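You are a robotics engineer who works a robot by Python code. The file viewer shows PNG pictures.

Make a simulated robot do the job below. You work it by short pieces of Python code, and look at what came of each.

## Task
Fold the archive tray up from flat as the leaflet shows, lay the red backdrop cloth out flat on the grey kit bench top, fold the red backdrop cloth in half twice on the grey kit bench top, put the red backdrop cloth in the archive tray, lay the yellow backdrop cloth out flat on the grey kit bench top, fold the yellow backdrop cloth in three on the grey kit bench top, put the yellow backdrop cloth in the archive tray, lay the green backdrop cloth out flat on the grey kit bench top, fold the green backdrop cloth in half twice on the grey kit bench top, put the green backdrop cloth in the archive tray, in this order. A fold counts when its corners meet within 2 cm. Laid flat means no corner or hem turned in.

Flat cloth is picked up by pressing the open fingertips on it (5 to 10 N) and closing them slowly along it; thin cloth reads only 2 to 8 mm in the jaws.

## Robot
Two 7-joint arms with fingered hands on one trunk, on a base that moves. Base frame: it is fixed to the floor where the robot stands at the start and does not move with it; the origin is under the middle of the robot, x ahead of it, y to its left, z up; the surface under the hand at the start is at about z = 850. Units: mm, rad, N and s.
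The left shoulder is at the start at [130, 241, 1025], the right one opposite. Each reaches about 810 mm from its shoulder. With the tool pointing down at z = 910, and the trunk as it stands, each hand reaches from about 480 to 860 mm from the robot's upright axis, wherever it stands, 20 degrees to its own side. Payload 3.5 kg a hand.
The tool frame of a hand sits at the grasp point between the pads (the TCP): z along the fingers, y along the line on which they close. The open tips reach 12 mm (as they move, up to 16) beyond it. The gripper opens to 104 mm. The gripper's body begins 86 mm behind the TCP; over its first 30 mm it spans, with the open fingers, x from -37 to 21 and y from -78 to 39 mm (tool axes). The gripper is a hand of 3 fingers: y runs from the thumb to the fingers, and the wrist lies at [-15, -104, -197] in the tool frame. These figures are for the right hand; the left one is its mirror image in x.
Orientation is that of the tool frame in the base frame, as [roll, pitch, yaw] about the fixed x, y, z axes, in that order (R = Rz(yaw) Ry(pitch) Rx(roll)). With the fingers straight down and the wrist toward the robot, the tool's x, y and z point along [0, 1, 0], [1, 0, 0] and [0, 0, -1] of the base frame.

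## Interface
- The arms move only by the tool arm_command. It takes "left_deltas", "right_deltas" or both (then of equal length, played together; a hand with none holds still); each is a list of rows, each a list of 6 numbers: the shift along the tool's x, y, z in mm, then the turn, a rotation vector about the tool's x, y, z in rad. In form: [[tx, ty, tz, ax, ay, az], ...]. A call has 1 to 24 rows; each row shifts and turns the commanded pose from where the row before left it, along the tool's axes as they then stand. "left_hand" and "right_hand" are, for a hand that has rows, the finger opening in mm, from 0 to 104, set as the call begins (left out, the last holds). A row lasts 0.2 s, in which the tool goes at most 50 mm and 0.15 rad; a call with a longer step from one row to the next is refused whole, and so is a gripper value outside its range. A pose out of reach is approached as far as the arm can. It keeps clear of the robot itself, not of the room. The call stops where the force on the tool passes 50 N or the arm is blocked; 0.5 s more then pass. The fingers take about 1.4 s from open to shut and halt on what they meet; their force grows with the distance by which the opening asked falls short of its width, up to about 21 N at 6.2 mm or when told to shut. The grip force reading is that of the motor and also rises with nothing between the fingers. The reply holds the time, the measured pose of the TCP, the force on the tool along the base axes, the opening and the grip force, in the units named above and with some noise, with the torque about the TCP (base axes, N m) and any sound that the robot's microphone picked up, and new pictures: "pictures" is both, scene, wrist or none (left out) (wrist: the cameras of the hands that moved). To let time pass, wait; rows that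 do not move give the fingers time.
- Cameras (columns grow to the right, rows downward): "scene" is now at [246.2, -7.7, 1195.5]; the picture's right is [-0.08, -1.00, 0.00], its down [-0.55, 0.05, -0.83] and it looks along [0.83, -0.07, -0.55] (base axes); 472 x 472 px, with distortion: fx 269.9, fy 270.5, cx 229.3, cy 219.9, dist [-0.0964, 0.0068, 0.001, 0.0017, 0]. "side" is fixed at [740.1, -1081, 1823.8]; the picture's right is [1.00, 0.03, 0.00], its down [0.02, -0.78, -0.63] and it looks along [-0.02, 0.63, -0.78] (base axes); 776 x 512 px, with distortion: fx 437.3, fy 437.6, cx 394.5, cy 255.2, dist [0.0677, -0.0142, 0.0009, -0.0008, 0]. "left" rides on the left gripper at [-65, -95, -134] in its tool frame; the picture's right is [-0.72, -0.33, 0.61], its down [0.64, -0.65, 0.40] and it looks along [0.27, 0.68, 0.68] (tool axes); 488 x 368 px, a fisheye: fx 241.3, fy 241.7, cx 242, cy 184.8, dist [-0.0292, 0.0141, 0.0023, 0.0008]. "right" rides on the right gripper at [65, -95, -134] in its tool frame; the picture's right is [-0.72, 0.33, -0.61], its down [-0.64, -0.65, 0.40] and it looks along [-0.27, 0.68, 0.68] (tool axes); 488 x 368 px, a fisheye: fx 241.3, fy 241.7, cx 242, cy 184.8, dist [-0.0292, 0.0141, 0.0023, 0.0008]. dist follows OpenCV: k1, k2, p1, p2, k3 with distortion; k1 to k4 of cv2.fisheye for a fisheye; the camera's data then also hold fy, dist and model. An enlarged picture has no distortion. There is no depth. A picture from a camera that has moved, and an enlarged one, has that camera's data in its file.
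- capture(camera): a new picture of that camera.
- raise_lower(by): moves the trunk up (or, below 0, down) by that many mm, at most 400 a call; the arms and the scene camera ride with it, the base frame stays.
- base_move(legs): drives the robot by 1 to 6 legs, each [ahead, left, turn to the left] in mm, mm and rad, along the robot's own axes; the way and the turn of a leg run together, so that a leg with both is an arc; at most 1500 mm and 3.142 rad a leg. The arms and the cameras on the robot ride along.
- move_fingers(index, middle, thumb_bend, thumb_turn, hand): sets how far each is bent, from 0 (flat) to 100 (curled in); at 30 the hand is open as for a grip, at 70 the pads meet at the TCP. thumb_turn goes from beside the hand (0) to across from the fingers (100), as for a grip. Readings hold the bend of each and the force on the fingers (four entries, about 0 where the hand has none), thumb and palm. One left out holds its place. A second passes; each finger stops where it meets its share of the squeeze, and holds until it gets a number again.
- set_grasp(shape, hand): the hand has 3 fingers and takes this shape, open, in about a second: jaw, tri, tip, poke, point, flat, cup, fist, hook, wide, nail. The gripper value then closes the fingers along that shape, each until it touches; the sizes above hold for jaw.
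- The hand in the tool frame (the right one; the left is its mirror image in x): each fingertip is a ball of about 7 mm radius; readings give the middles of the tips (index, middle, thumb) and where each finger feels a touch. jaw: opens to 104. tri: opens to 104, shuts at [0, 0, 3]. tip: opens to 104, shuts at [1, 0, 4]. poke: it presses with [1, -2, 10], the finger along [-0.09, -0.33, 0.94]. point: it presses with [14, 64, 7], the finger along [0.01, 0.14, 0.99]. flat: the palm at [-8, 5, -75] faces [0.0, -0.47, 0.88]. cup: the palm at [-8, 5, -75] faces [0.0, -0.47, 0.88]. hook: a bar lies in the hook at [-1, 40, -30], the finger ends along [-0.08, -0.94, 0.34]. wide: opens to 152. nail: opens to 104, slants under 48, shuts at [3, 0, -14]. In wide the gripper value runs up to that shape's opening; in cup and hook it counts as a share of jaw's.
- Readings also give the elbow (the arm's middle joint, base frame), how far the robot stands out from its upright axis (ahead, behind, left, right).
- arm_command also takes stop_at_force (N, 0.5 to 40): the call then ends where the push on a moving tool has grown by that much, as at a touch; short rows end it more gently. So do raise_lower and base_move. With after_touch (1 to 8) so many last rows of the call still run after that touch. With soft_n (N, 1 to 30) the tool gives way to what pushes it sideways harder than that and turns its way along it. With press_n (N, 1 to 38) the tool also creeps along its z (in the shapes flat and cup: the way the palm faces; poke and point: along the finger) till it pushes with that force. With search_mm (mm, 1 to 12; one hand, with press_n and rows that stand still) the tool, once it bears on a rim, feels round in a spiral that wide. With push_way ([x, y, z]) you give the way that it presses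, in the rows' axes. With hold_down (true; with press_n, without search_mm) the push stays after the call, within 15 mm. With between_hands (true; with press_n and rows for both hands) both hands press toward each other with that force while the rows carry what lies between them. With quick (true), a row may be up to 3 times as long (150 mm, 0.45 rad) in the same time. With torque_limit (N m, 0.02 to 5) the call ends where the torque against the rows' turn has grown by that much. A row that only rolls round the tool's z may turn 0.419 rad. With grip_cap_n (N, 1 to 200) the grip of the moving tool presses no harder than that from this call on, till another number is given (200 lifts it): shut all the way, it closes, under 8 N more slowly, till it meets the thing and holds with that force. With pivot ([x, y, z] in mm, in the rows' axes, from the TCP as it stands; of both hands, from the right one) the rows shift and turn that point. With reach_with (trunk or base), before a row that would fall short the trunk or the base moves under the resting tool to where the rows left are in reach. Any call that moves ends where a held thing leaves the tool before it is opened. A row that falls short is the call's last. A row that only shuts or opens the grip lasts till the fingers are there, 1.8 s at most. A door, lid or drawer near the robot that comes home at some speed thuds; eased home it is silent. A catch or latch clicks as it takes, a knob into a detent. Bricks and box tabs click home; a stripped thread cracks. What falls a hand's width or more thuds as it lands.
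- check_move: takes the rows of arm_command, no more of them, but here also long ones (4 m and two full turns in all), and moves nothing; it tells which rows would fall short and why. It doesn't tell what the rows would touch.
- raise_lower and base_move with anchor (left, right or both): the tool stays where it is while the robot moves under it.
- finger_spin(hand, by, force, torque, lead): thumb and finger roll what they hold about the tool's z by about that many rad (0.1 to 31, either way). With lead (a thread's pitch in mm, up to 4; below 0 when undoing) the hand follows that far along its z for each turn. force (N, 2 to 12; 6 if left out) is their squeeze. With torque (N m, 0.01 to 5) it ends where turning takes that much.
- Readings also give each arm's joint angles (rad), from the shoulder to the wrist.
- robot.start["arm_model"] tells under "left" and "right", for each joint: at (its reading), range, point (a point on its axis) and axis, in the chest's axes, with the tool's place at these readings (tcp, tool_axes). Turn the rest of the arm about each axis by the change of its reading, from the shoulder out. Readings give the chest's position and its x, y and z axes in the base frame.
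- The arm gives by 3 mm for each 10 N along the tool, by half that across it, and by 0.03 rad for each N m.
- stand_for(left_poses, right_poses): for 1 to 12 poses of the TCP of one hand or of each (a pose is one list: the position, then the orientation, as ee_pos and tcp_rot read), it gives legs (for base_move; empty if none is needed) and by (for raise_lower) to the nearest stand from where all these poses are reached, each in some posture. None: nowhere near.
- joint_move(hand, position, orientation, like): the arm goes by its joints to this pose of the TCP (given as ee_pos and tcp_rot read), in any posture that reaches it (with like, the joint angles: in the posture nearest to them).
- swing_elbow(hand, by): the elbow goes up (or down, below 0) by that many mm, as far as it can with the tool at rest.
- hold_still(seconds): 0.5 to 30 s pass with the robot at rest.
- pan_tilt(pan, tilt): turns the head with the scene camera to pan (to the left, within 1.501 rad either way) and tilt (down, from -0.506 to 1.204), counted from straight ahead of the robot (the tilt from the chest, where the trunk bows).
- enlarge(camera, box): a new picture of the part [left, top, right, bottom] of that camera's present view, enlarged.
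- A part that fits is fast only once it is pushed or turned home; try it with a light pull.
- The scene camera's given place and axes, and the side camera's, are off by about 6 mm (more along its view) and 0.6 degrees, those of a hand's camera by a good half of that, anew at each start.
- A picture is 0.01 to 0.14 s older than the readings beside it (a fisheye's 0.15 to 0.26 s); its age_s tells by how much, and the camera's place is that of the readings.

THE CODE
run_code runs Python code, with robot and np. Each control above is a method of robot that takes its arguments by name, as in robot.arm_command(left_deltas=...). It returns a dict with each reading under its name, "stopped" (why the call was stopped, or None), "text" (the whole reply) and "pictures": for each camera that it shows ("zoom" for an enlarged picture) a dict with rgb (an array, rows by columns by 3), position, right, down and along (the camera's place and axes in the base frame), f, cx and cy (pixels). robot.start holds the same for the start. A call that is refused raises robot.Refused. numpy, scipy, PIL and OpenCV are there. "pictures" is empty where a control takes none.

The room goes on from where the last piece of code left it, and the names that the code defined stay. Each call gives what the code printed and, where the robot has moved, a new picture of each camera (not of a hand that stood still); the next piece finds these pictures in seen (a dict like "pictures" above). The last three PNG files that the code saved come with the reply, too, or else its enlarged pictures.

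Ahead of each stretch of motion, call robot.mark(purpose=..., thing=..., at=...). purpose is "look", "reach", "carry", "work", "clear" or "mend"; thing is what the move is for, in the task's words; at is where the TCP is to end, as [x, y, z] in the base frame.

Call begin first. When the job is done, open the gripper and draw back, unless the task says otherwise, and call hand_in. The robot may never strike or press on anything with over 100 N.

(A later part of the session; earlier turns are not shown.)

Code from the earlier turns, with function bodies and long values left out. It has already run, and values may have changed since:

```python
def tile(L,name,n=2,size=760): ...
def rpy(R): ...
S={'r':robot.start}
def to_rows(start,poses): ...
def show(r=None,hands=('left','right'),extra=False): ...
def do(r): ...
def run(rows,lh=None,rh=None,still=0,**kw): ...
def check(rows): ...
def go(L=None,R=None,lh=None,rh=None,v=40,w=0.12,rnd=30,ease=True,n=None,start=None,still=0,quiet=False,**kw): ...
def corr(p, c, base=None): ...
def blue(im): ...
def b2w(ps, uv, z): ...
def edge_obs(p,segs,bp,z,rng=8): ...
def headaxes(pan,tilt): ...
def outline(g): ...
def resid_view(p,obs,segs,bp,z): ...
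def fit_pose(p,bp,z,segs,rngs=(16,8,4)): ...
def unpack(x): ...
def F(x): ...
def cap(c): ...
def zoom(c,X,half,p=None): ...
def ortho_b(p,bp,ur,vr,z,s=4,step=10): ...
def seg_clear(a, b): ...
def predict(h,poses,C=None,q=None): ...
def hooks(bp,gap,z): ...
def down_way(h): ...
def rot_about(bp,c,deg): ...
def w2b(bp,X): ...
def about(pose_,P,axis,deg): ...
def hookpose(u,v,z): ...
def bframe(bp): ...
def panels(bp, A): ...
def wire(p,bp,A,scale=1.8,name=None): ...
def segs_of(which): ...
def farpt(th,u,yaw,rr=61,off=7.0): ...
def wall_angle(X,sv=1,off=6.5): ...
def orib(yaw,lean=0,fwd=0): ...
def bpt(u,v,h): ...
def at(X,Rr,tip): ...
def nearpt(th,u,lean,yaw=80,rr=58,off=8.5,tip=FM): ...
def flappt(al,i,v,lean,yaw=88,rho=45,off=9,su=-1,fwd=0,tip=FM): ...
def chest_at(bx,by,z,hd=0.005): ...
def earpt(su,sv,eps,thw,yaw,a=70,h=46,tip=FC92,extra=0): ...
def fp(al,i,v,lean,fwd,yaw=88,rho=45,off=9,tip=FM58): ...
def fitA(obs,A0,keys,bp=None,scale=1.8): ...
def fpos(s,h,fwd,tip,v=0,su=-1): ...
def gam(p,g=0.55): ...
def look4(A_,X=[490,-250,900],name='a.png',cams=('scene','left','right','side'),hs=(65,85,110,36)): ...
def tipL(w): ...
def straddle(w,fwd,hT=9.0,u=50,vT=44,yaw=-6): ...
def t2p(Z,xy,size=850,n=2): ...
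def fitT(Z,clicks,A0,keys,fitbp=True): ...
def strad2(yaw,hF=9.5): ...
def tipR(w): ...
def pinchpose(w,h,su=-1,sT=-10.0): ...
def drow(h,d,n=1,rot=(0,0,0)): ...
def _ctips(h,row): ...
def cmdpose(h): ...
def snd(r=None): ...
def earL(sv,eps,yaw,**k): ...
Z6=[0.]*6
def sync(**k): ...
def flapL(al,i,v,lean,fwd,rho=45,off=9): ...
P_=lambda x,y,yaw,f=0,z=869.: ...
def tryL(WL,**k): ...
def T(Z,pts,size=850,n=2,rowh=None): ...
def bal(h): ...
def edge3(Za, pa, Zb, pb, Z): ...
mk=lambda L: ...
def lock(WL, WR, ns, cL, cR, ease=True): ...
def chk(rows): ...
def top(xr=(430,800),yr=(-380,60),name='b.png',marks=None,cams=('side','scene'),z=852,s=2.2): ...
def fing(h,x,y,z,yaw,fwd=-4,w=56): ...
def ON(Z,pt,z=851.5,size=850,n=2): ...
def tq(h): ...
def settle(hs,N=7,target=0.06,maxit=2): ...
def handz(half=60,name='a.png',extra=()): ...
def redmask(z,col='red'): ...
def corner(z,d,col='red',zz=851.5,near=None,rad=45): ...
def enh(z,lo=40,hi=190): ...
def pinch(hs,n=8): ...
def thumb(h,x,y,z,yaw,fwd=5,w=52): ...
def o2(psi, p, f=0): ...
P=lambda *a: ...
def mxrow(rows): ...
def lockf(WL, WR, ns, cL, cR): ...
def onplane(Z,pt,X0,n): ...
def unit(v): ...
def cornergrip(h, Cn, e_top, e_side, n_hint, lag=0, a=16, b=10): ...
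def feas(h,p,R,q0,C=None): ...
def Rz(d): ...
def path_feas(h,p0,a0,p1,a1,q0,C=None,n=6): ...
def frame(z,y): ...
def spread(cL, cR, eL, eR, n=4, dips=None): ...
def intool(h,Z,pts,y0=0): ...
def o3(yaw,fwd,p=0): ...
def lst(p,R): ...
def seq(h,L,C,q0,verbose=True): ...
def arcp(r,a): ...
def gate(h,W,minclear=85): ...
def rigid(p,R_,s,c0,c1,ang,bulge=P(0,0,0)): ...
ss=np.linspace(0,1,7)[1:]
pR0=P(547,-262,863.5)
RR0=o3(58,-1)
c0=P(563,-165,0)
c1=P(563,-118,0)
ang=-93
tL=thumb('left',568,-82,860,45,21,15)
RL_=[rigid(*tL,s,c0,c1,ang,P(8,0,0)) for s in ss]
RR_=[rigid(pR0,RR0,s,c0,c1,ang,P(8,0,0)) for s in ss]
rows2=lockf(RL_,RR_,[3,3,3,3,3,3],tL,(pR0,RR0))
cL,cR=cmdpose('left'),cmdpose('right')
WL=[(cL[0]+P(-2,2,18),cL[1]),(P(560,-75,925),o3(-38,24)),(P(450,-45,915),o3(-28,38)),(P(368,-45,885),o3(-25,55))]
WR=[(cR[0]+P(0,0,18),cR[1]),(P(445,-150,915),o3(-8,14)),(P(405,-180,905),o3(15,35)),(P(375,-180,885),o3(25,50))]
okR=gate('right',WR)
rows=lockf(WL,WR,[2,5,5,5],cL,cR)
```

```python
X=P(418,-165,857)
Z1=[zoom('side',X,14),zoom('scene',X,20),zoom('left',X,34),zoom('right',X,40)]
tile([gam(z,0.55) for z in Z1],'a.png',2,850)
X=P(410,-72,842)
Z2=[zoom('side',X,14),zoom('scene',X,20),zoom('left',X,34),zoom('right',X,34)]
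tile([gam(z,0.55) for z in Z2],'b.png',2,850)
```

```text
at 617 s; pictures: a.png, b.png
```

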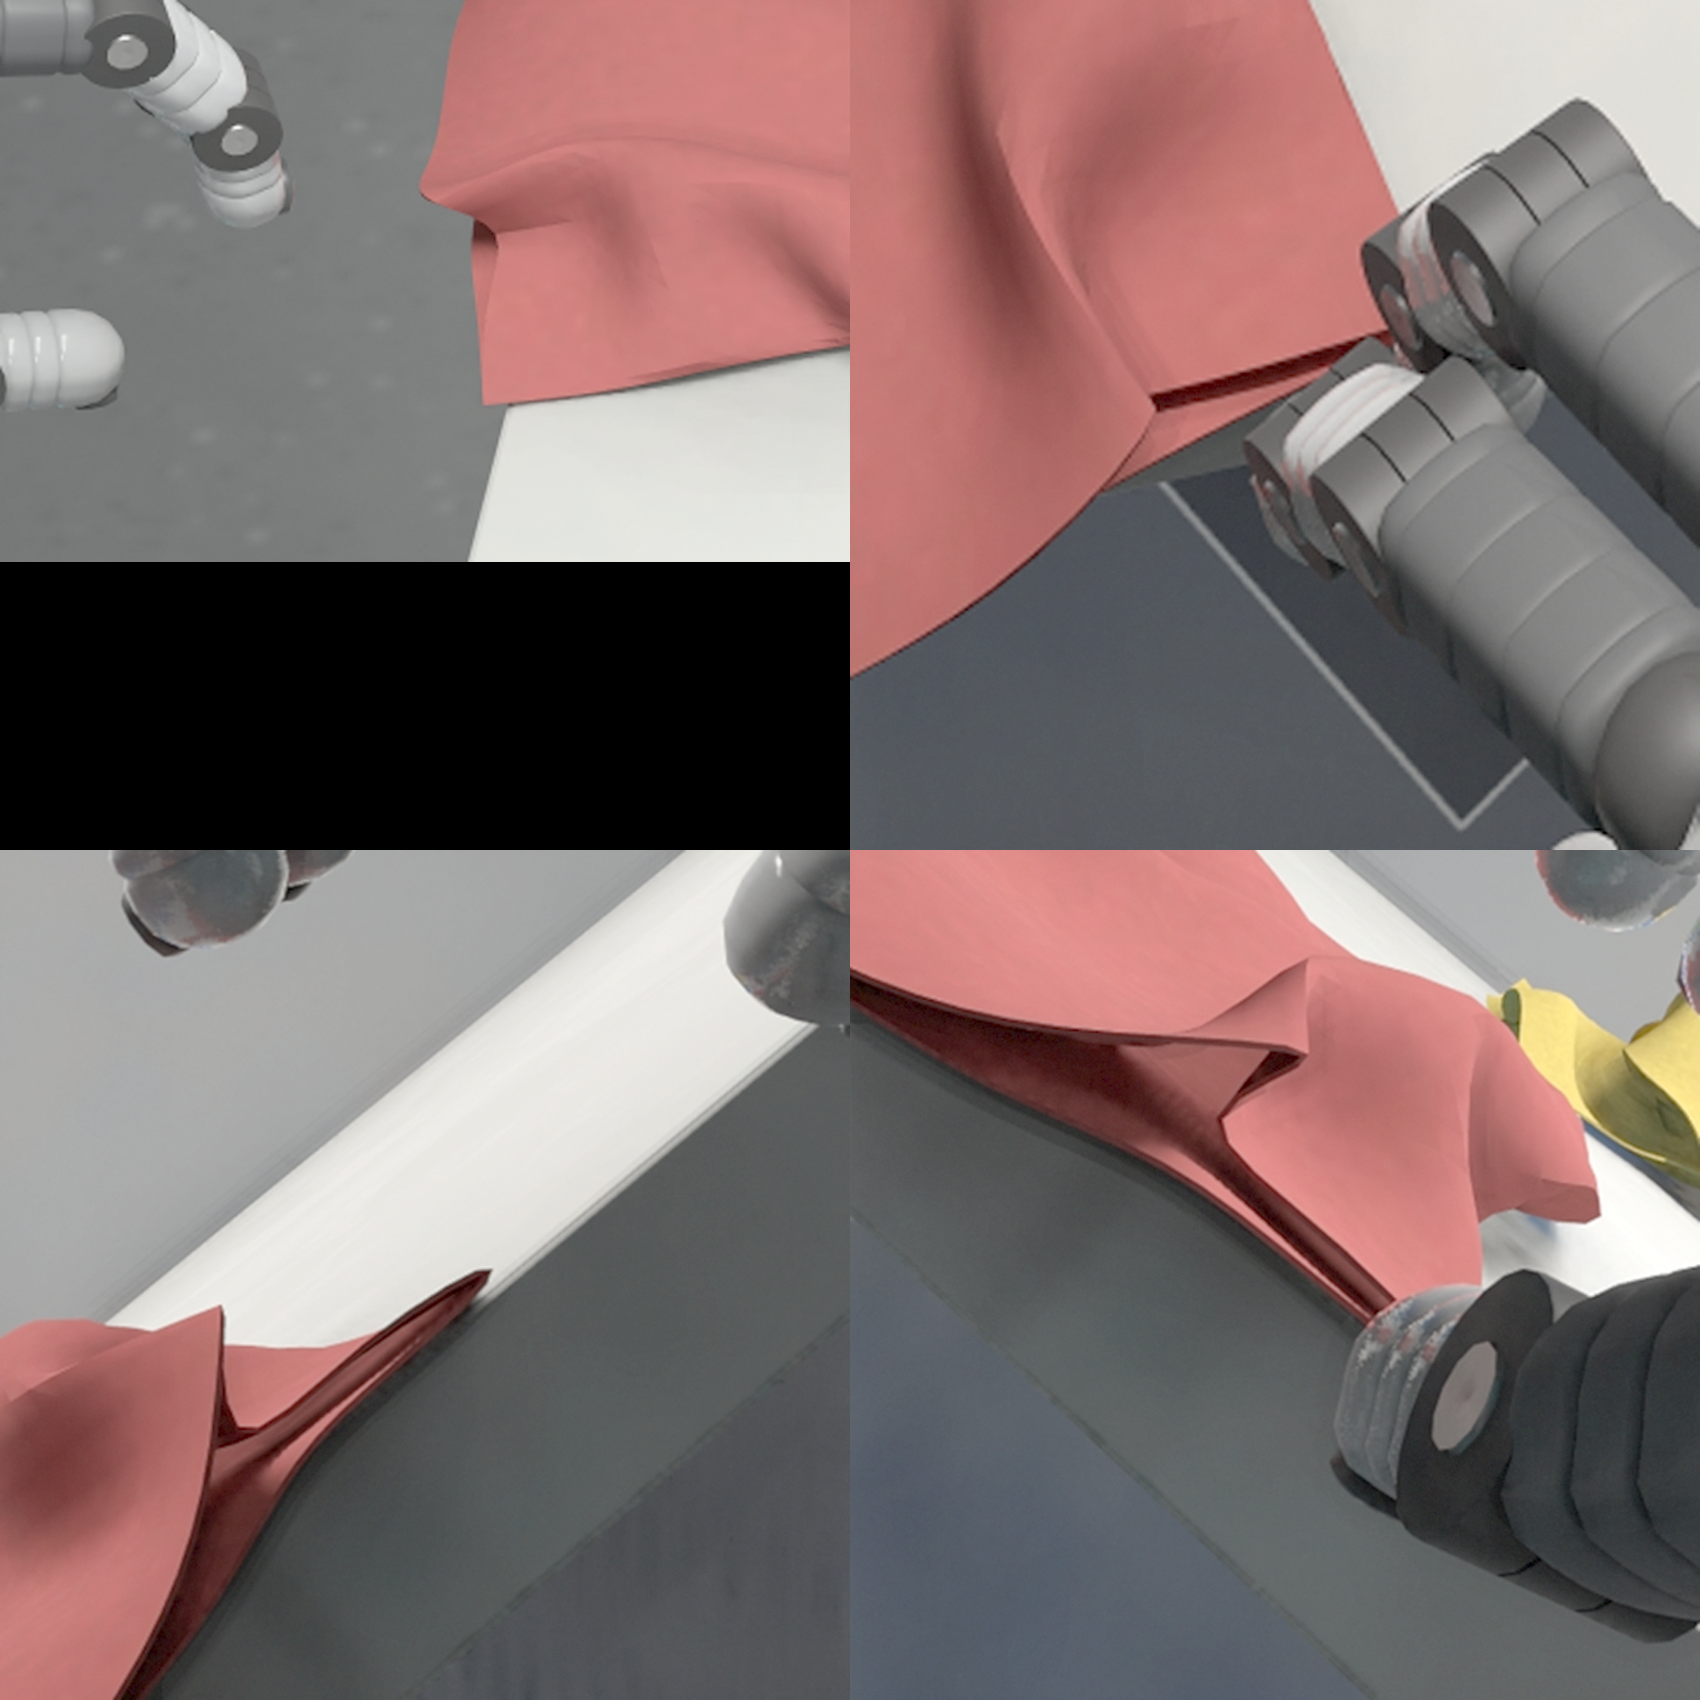

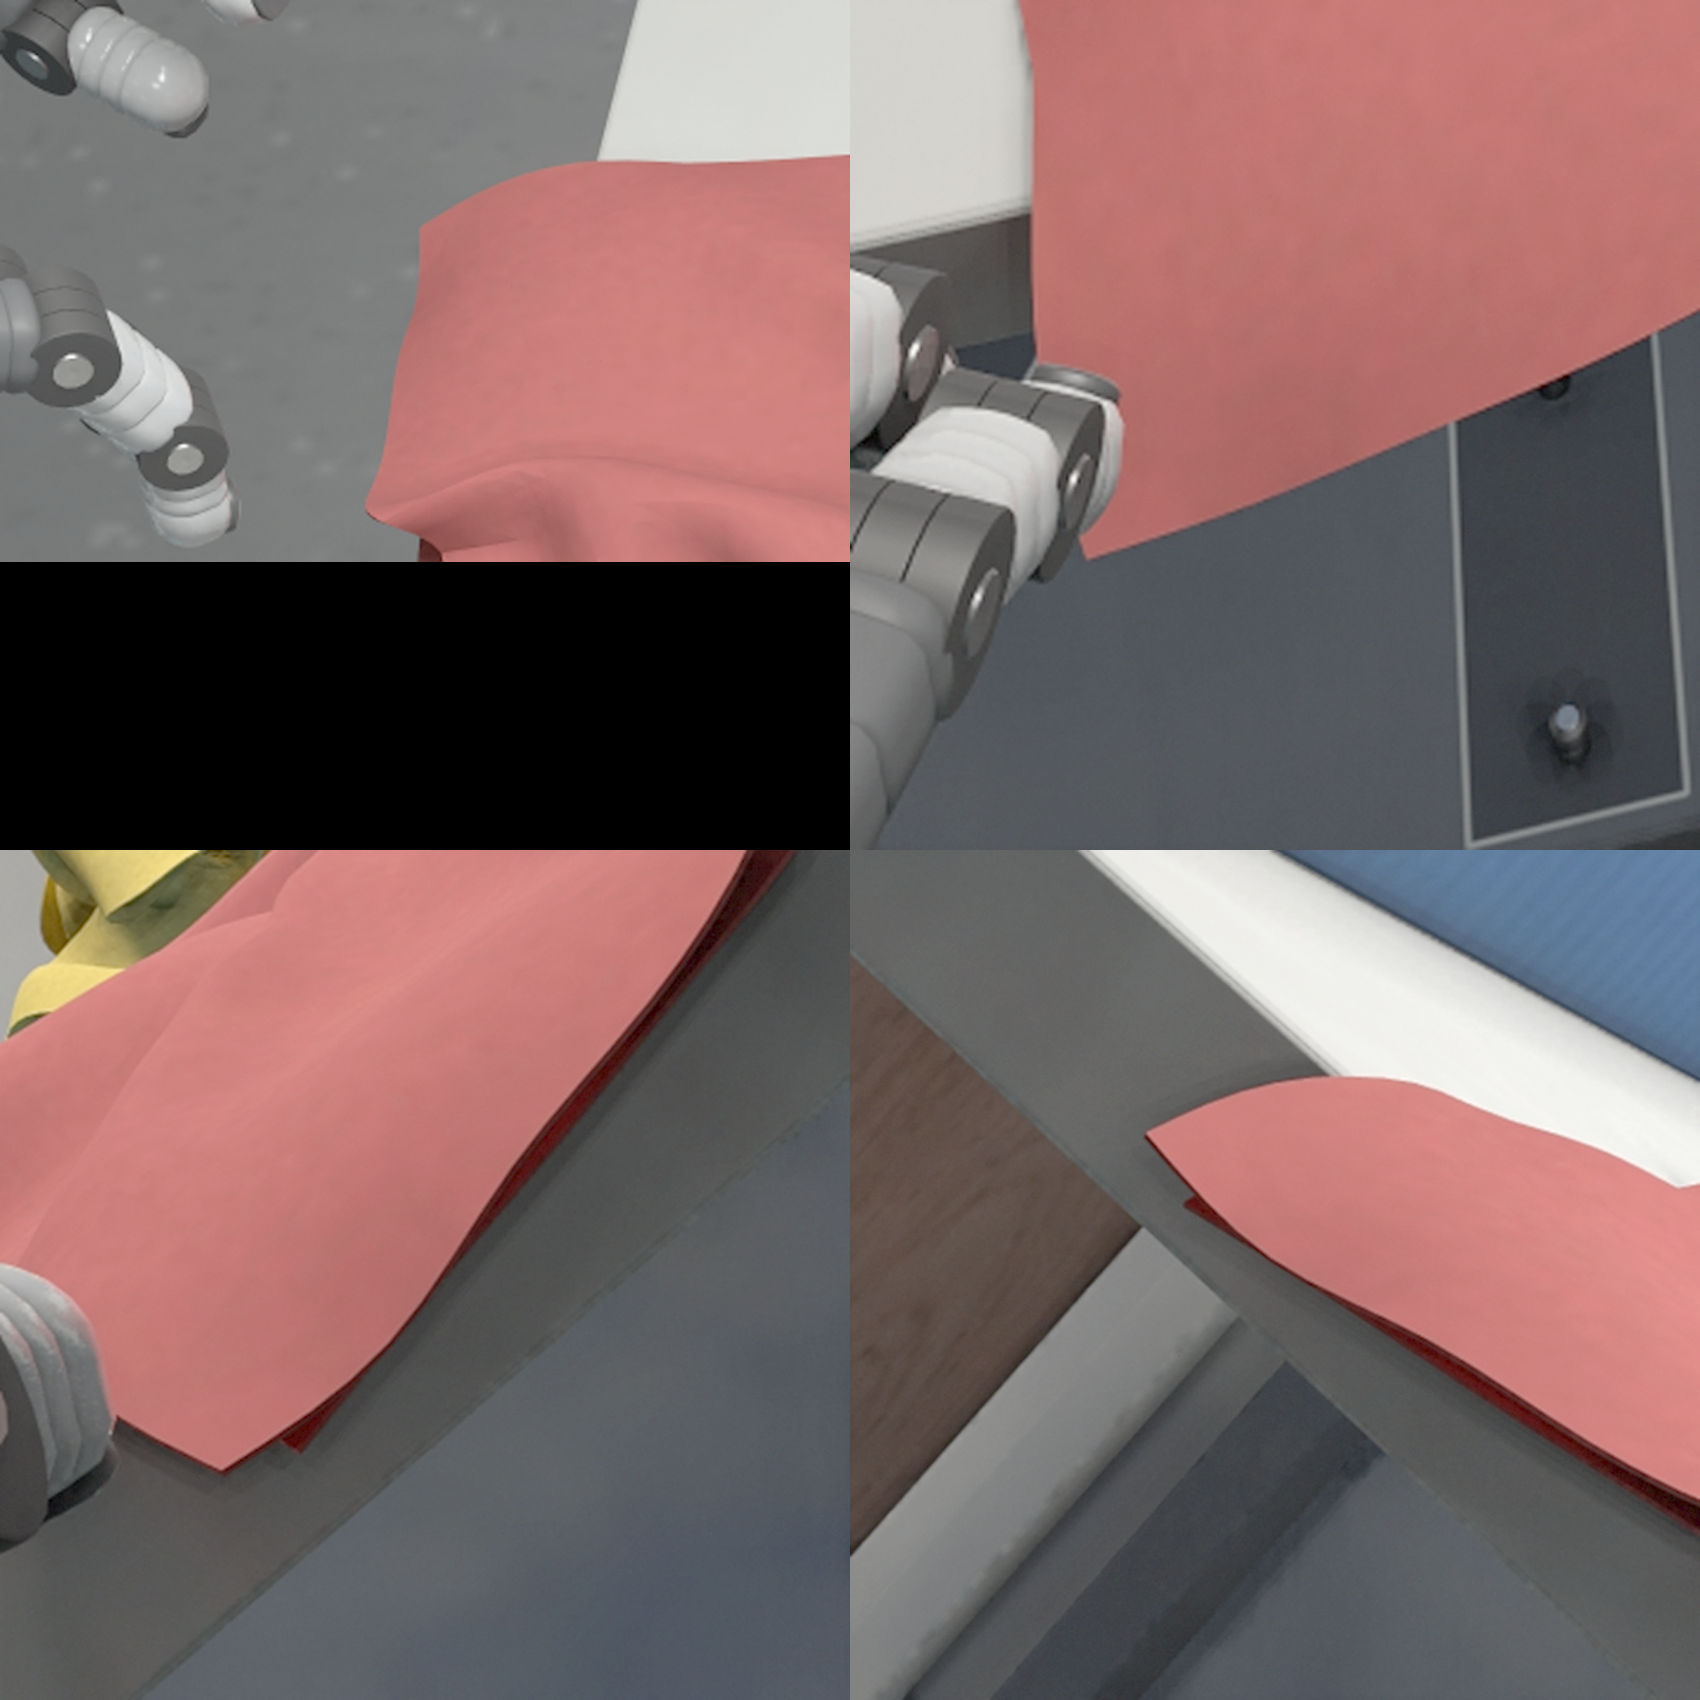

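```python
print('top corner');Bt=T(Z2,[(419,228),(1088,560),(223,1471),(1146,1134)])
print('bottom corner');Bb=T(Z2,[(299,1450),(1185,1205)])
print('crest');cr=T(Z1,[(421,195),(1156,408),(221,1307),(1306,1053)])
print('inner fold');inn=T(Z1,[(240,1432),(1222,1120)])
print('spine');sp=T(Z1,[(483,404),(490,1271)])
print('top edge');Et=edge3(Z1,[(1160,1040),(1000,1018),(860,977)],Z1,[(221,1307),(216,1440),(200,1510),(165,1610),(115,1698)],Z1)
print('bottom edge');Eb=edge3(Z1,[(1340,1310),(1230,1212),(1160,1160),(1000,1080),(880,1010)],Z1,[(488,1285),(420,1350),(310,1455),(260,1540),(190,1640),(140,1698)],Z1)
print('near edge');E3=edge3(Z2,[(1275,1262),(1400,1325),(1550,1412),(1690,1495)],Z2,[(223,1471),(320,1410),(400,1330),(510,1172),(660,985),(750,855)],Z2)
print('open edge');E4=edge3(Z2,[(1200,1108),(1270,1083),(1340,1075)],Z2,[(419,228),(470,196),(530,170),(600,160),(700,162)],Z2)
```

```text
top corner
[404.3 -50.6 839.6] [1.5 1.1 2.4 2.9] [[408.4, -64.6], [398.1, -53.0], [341.4, -43.5], [373.7, -72.7]]
bottom corner
[411.8 -55.  836.1] [1.8 1.8] [[332.7, -46.7], [366.3, -84.3]]
crest
[ 418.  -152.1  868.4] [1.3 0.4 2.9 2.4] [[410.9, -135.8], [426.7, -152.9], [653.9, -270.5], [569.0, -127.0]]
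inner fold
[ 432.5 -148.7  856.1] [1.9 1.9] [[460.9, -162.6], [473.1, -141.1]]
spine
[ 429.7 -182.6  850. ] [1. 1.] [[429.7, -184.6], [426.3, -179.6]]
top edge
[ 412.  -142.9  863.5] 0.0
[ 405.7 -131.6  856.6] 0.0
[ 400.2 -120.8  852.4] 0.0
bottom edge
[ 461.6 -167.5  844.7] 1.0
[ 436.2 -154.7  849. ] 1.9
[ 423.1 -148.2  850.9] 2.0
[ 400.  -136.9  853. ] 0.8
[ 384.8 -129.4  854.6] 0.3
near edge
[364.8 -94.  852.8] 0.0
[ 370.2 -102.3  853.8] 0.3
[ 387.4 -108.9  851.6] 0.9
[ 406.6 -116.3  849.2] 1.4
open edge
[429.1 -37.7 841.6] 0.0
[424.8 -45.5 848.8] 0.9
[426.3 -50.2 853.7] 1.2
at 617 s; pictures: none, as the robot has not moved
```

```python
cL,cR=cmdpose('left'),cmdpose('right')
print(tipL(28),tipR(34))
RL=o3(3,60,-28);RR_=o3(0,42,26)
tl=lambda p:at(p,RL,tipL(28)[0]);tr=lambda p:at(p,RR_,tipR(34)[0])
WL=[tl(P(385,-56,829)),tl(P(421.5,-67,827))]
WR=[tr(P(388,-150,857)),tr(P(410,-143,856))]
print(WL[-1][0],WR[-1][0])
rows=lockf(WL,WR,[5,4],cL,cR)
if gate('right',WR) and chk(rows):
    run(rows,lh=28,rh=34,still=1);show(S['r'],extra=True)
    X=P(420,-105,850)
    Z=[zoom('side',X,22),zoom('scene',X,36),zoom('left',P(420,-80,845),70),zoom('right',P(420,-135,855),60)]
    tile([gam(z,0.55) for z in Z],'a.png',2,850)
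```

```text
(array([  0.5, -21.3,   2.6]), array([ 2.7, 21.3,  3.7])) (array([  0. , -24.3,   2.6]), array([-2.7, 24. ,  3.7]))
[429.9 -65.8 846.7] [ 426.5 -144.1  874. ]
right [(0.0, 0.0, 0.53, 4.0, 312.0), (0.0, 0.0, 0.59, 4.0, 300.0)]
9 rows [(np.float64(11.3), np.float64(0.086)), (np.float64(10.3), np.float64(0.109))] every row is in reach
left fingertips at the last pose, as now bent (base frame): [[443.0, -73.0, 868.0], [449.0, -57.0, 864.0], [419.0, -68.0, 822.0]]
right fingertips at the last pose, as now bent (base frame): [[446.0, -137.0, 890.0], [451.0, -152.0, 884.0], [410.0, -143.0, 854.0]]
t 620.0 stopped: None base [-9.4, -117.3, 0.005]
  left [428.7 -65.2 845.7] z [ 0.8 -0.4 -0.4] y [0.5 0.  0.9] F [-0.6, -0.9, 0.8] w 29.8 g 0.0 ff [0.1, 0.1, 0.0, 0.0, 0.0, 0.0]
    q [0.257, 0.496, -1.176, 1.578, -1.792, -0.901, 2.47] elbow [98.0, 244.7, 964.8] tips [[440.1, -72.0, 863.4], [446.8, -56.1, 858.8], [420.7, -66.8, 824.4]]
  right [ 426.6 -145.7  875.3] z [ 0.6  0.4 -0.7] y [0.7 0.  0.7] F [-0.5, -0.7, -0.2] w 34.7 g 0.1 ff [0.0, 0.0, 0.0, 0.0, 0.1, 0.0]
    q [0.508, 0.599, -1.398, 1.925, -1.018, -0.955, 2.004] elbow [155.6, -502.4, 997.1] tips [[444.7, -138.7, 891.7], [450.1, -153.9, 884.6], [409.8, -144.5, 856.3]]
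   left joints allow a turn about the tool's z of : [4.887, -1.92]
   right joints allow a turn about the tool's z of : [1.745, -2.443]
   stops so far : 1, the hardest at 67 N
at 620 s; pictures: scene, right, left, side, a.png
```

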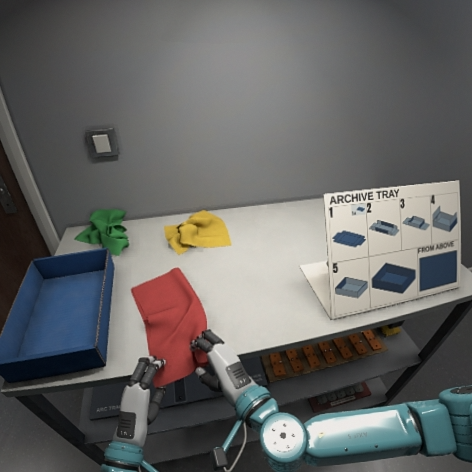

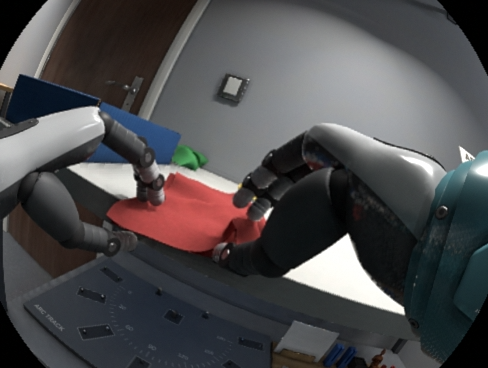

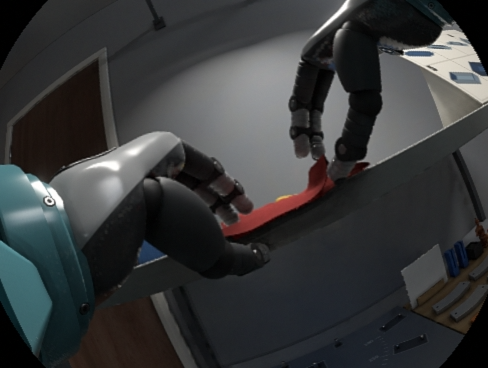

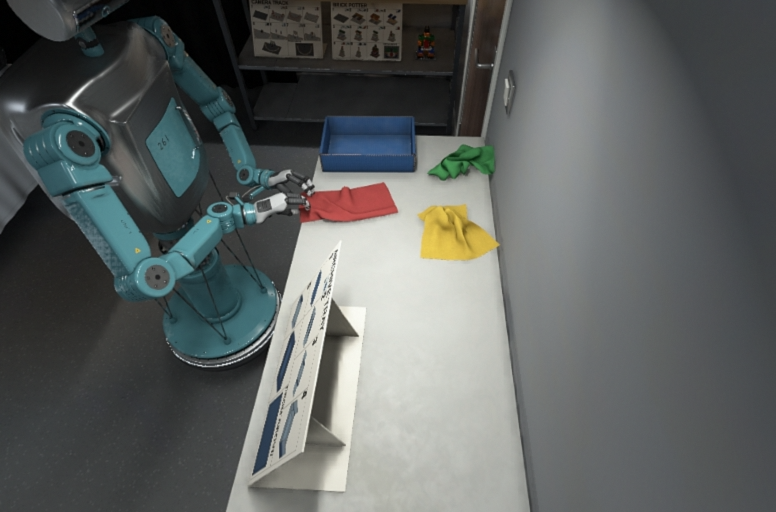

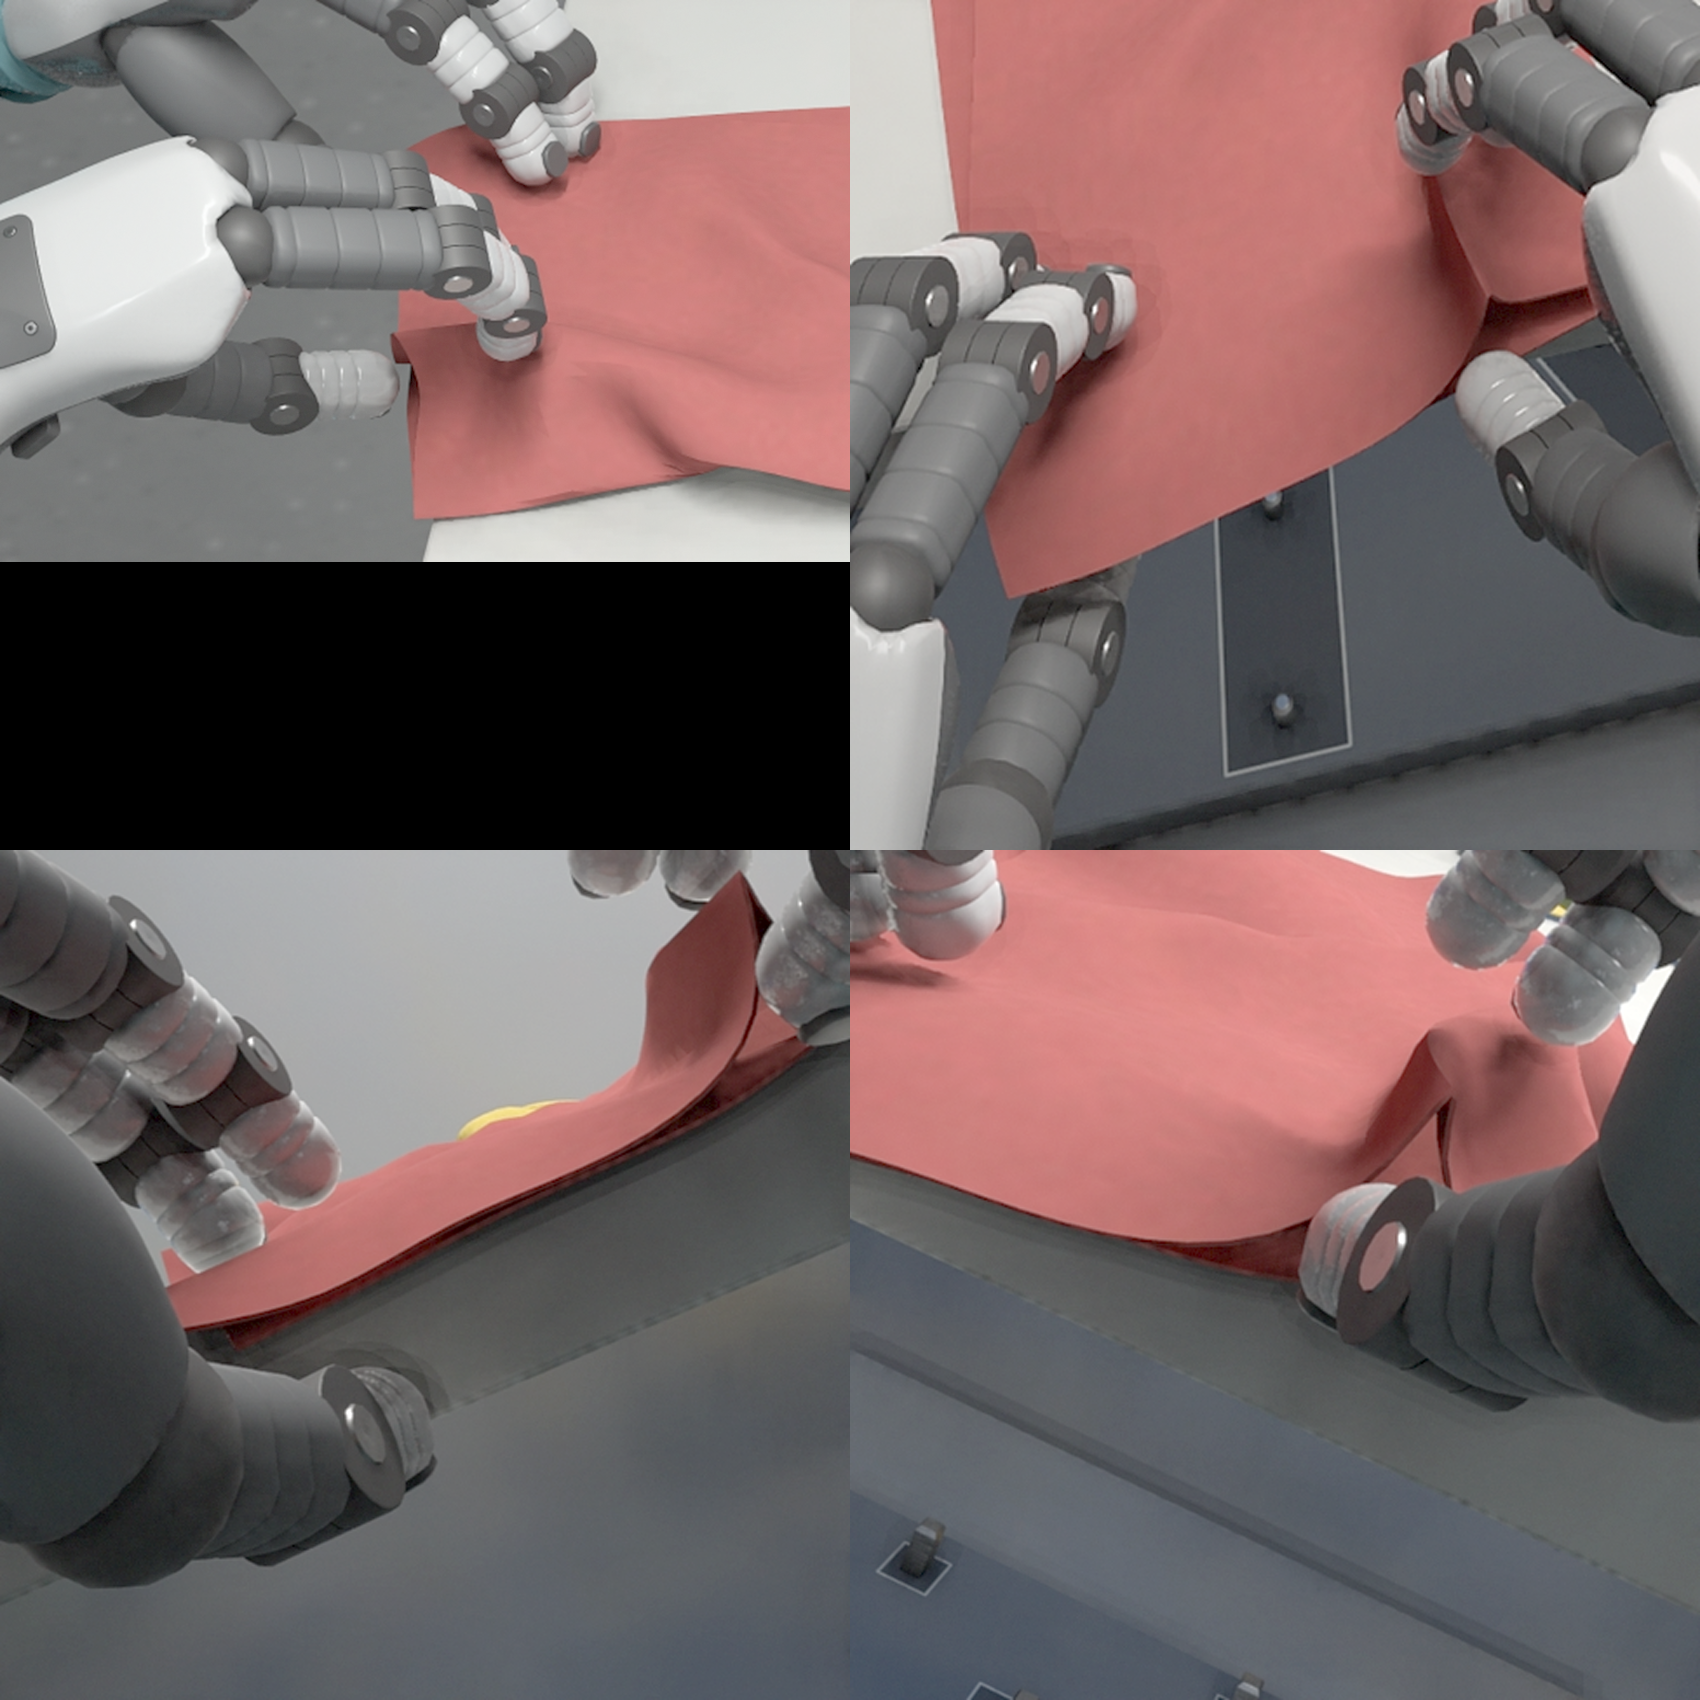

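```python
cr=T(Z,[(1490,297),(741,872),(1448,1098)])
cL,cR=cmdpose('left'),cmdpose('right')
WL=[(cL[0]+P(-3,0,13),cL[1])]
WR=[tr(P(417,-146,859))]
rows=lockf(WL,WR,[3],cL,cR)
robot.mark(purpose='mend',thing='red backdrop cloth',at=[float(v) for v in WR[-1][0]])
run(rows)
cL=cmdpose('left')
rows=lockf([(P(423.5,-66,859),cL[1])],None,[3],cL,None)
run(rows,lh=0,still=2,grip_cap_n=11);show(S['r'],extra=True)
X=P(420,-105,850)
Z=[zoom('side',X,22),zoom('scene',X,36),zoom('left',P(420,-95,850),70),zoom('right',P(420,-135,855),60)]
tile([gam(z,0.55) for z in Z],'a.png',2,850)
```

```text
[ 421.7 -144.3  874.2] [0.9 1.1 0.8] [[432.9, -145.1], [315.9, -98.2], [509.8, -143.8]]
t 623.5 stopped: None base [-9.4, -117.3, 0.005]
  left [424.2 -65.4 860.8] z [ 0.8 -0.4 -0.4] y [0.5 0.  0.9] F [0.6, 0.4, 4.1] w 0.0 g 11.2 ff [0.0, 0.1, 0.1, 0.0, 0.0, 0.0]
    q [0.237, 0.518, -1.161, 1.653, -1.766, -0.888, 2.414] elbow [92.0, 248.3, 967.5] tips [[424.3, -75.4, 861.6], [434.6, -58.1, 858.3], [421.8, -67.3, 848.7]]
  right [ 434.5 -147.9  877. ] z [ 0.6  0.4 -0.7] y [0.7 0.  0.7] F [0.3, 0.0, 0.6] w 34.7 g 0.1 ff [0.0, 0.0, 0.0, 0.0, 0.0, 0.0]
    q [0.52, 0.606, -1.386, 1.922, -1.0, -0.941, 2.002] elbow [158.2, -509.9, 1000.3] tips [[452.6, -140.9, 893.4], [458.0, -156.1, 886.3], [417.8, -146.7, 858.0]]
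   left_mean force : [1.1, -0.14, 5.0]
   right_mean force : [0.04, 0.07, 0.13]
   left joints allow a turn about the tool's z of : [4.887, -1.745]
   stops so far : 1, the hardest at 67 N
at 624 s; pictures: scene, right, left, side, a.png
```

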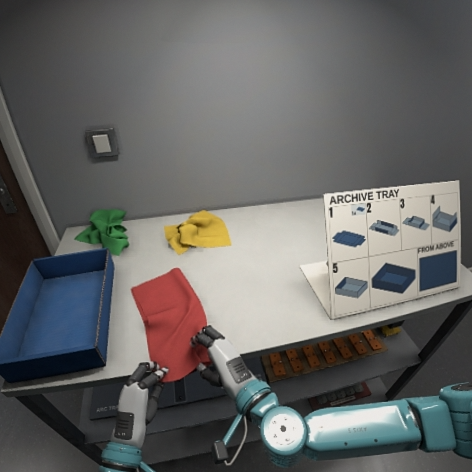

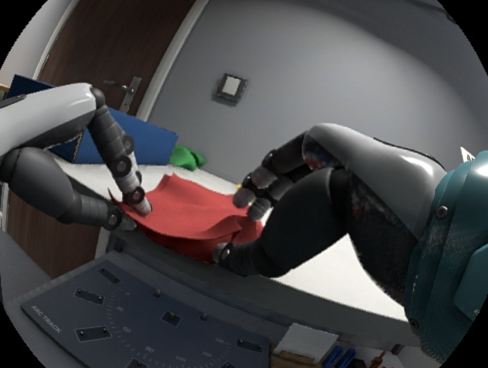

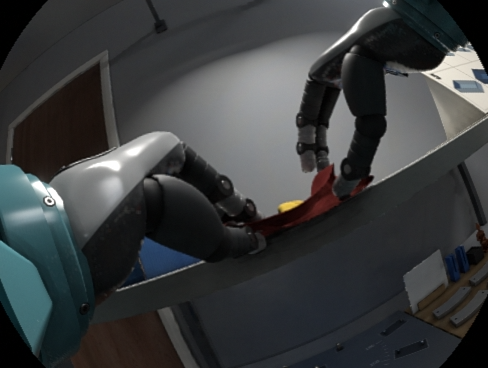

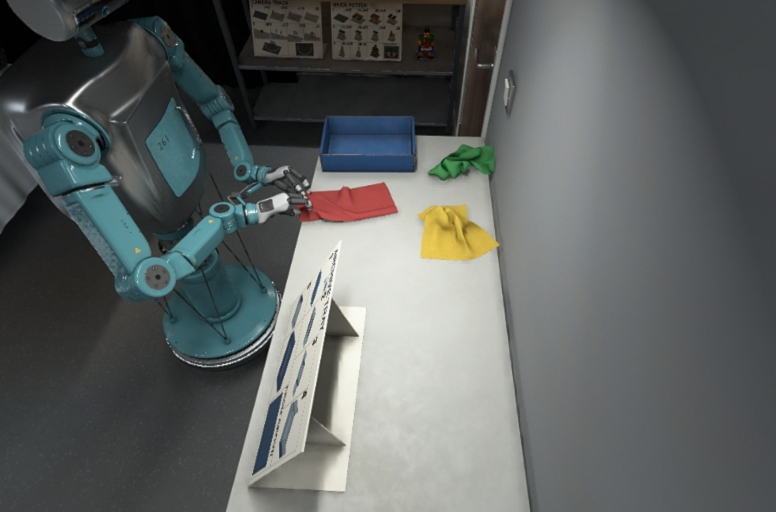

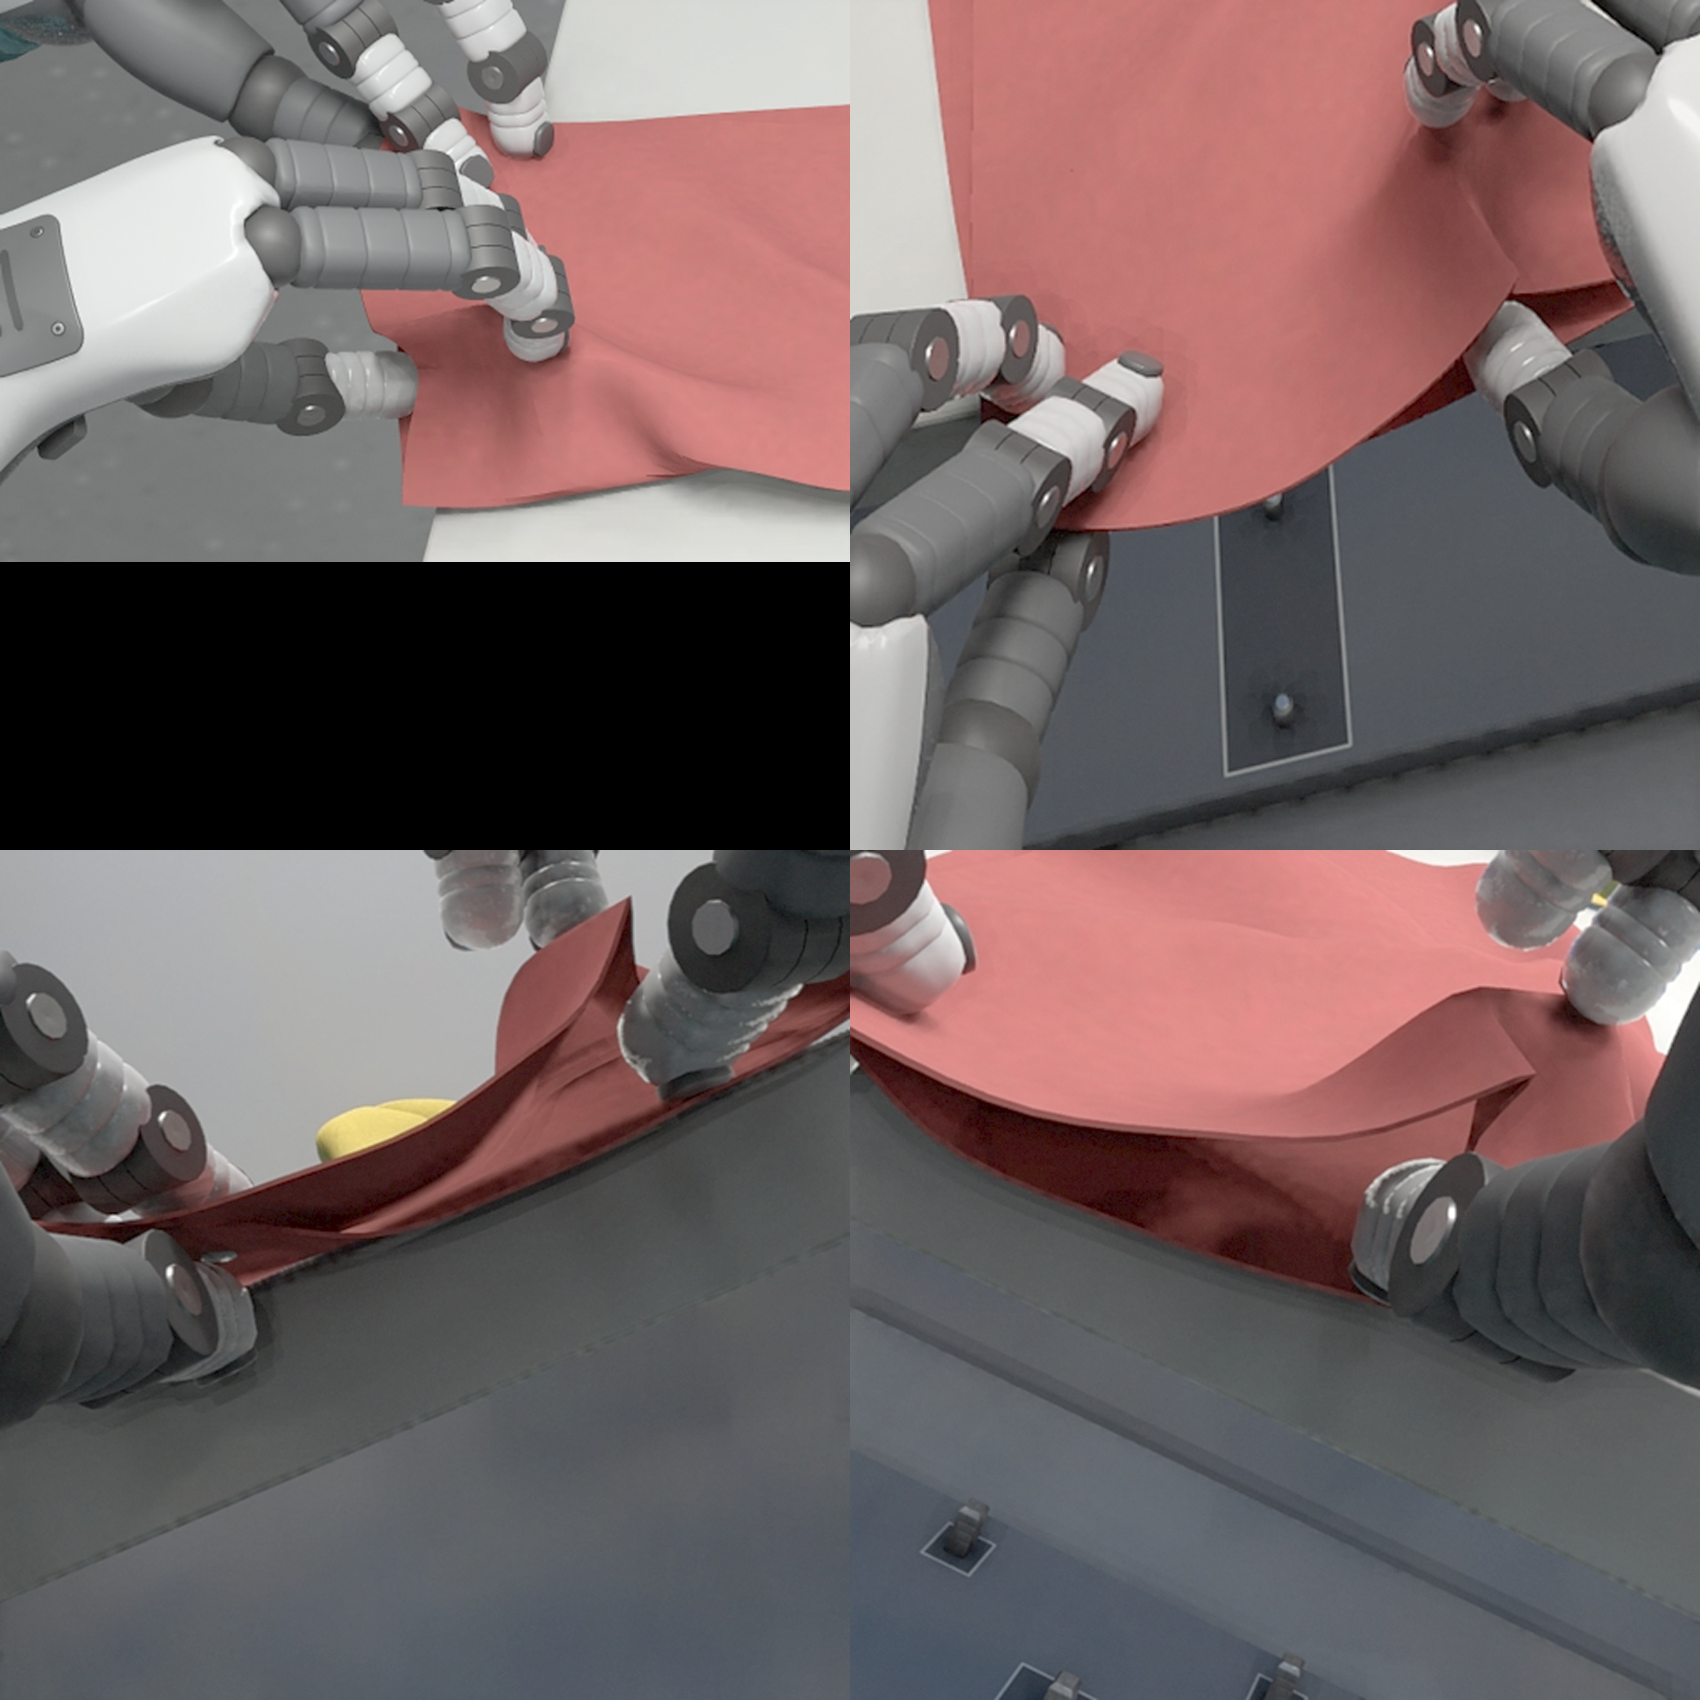

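```python
cL,cR=cmdpose('left'),cmdpose('right')
t2=lambda p,R_:at(p,R_,tipR(34)[0])
WR=[t2(P(425,-139,861),o3(0,42,24)),t2(P(445,-136,862),o3(0,41,22)),t2(P(450,-158,862.5),o3(0,41,18)),t2(P(452,-181,862.5),o3(0,41,15))]
pl=(cL[0]+P(0,0,4),cL[1])
rows=lockf([pl]*4,WR,[3,4,5,6],cL,cR)
if gate('right',WR) and chk(rows):
    run(rows,still=2);show(S['r'],extra=True)
    X=P(440,-140,850)
    Z=[zoom('side',X,24),zoom('scene',X,40),zoom('left',P(430,-140,855),60),zoom('right',P(430,-150,855),80)]
    tile([gam(z,0.55) for z in Z],'a.png',2,850)
```

```text
right [(0.0, 0.0, 0.61, 4.0, 295.0), (0.0, 0.0, 0.65, 4.0, 286.0), (0.0, 0.0, 0.62, 4.0, 285.0), (0.0, 0.0, 0.59, 4.0, 280.0)]
18 rows [(np.float64(1.9), np.float64(0.0)), (np.float64(6.3), np.float64(0.016))] every row is in reach
left fingertips at the last pose, as now bent (base frame): [[424.0, -76.0, 863.0], [435.0, -58.0, 861.0], [421.0, -68.0, 850.0]]
right fingertips at the last pose, as now bent (base frame): [[488.0, -175.0, 895.0], [491.0, -191.0, 891.0], [452.0, -181.0, 862.0]]
t 627.8 stopped: None base [-9.4, -117.3, 0.005]
  left [423.8 -66.6 862.7] z [ 0.8 -0.4 -0.4] y [0.5 0.  0.9] F [0.4, -2.6, 3.0] w 0.0 g 10.9 ff [0.0, 0.0, 0.0, 0.0, 0.1, 0.0]
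    q [0.236, 0.518, -1.157, 1.663, -1.756, -0.88, 2.402] elbow [92.0, 248.3, 967.5] tips [[424.3, -77.1, 864.3], [433.0, -59.0, 860.6], [421.9, -69.4, 851.5]]
  right [ 468.3 -181.   880.4] z [ 0.6  0.3 -0.7] y [ 0.8 -0.   0.7] F [-1.8, 3.8, -0.1] w 34.7 g 0.0 ff [0.0, 0.1, 0.0, 0.0, 0.0, 0.1]
    q [0.571, 0.597, -1.347, 1.923, -0.827, -1.058, 1.794] elbow [170.2, -507.0, 1008.1] tips [[487.6, -174.2, 895.4], [490.8, -190.8, 890.5], [449.9, -178.4, 861.1]]
   left_mean force : [1.23, -2.09, 2.72]
   right_mean force : [-0.56, 3.68, -0.25]
   left joints allow a turn about the tool's z of : [4.887, -1.745]
   right joints allow a turn about the tool's z of : [1.92, -5.585]
   stops so far : 1, the hardest at 67 N
at 628 s; pictures: scene, right, side, a.png
```

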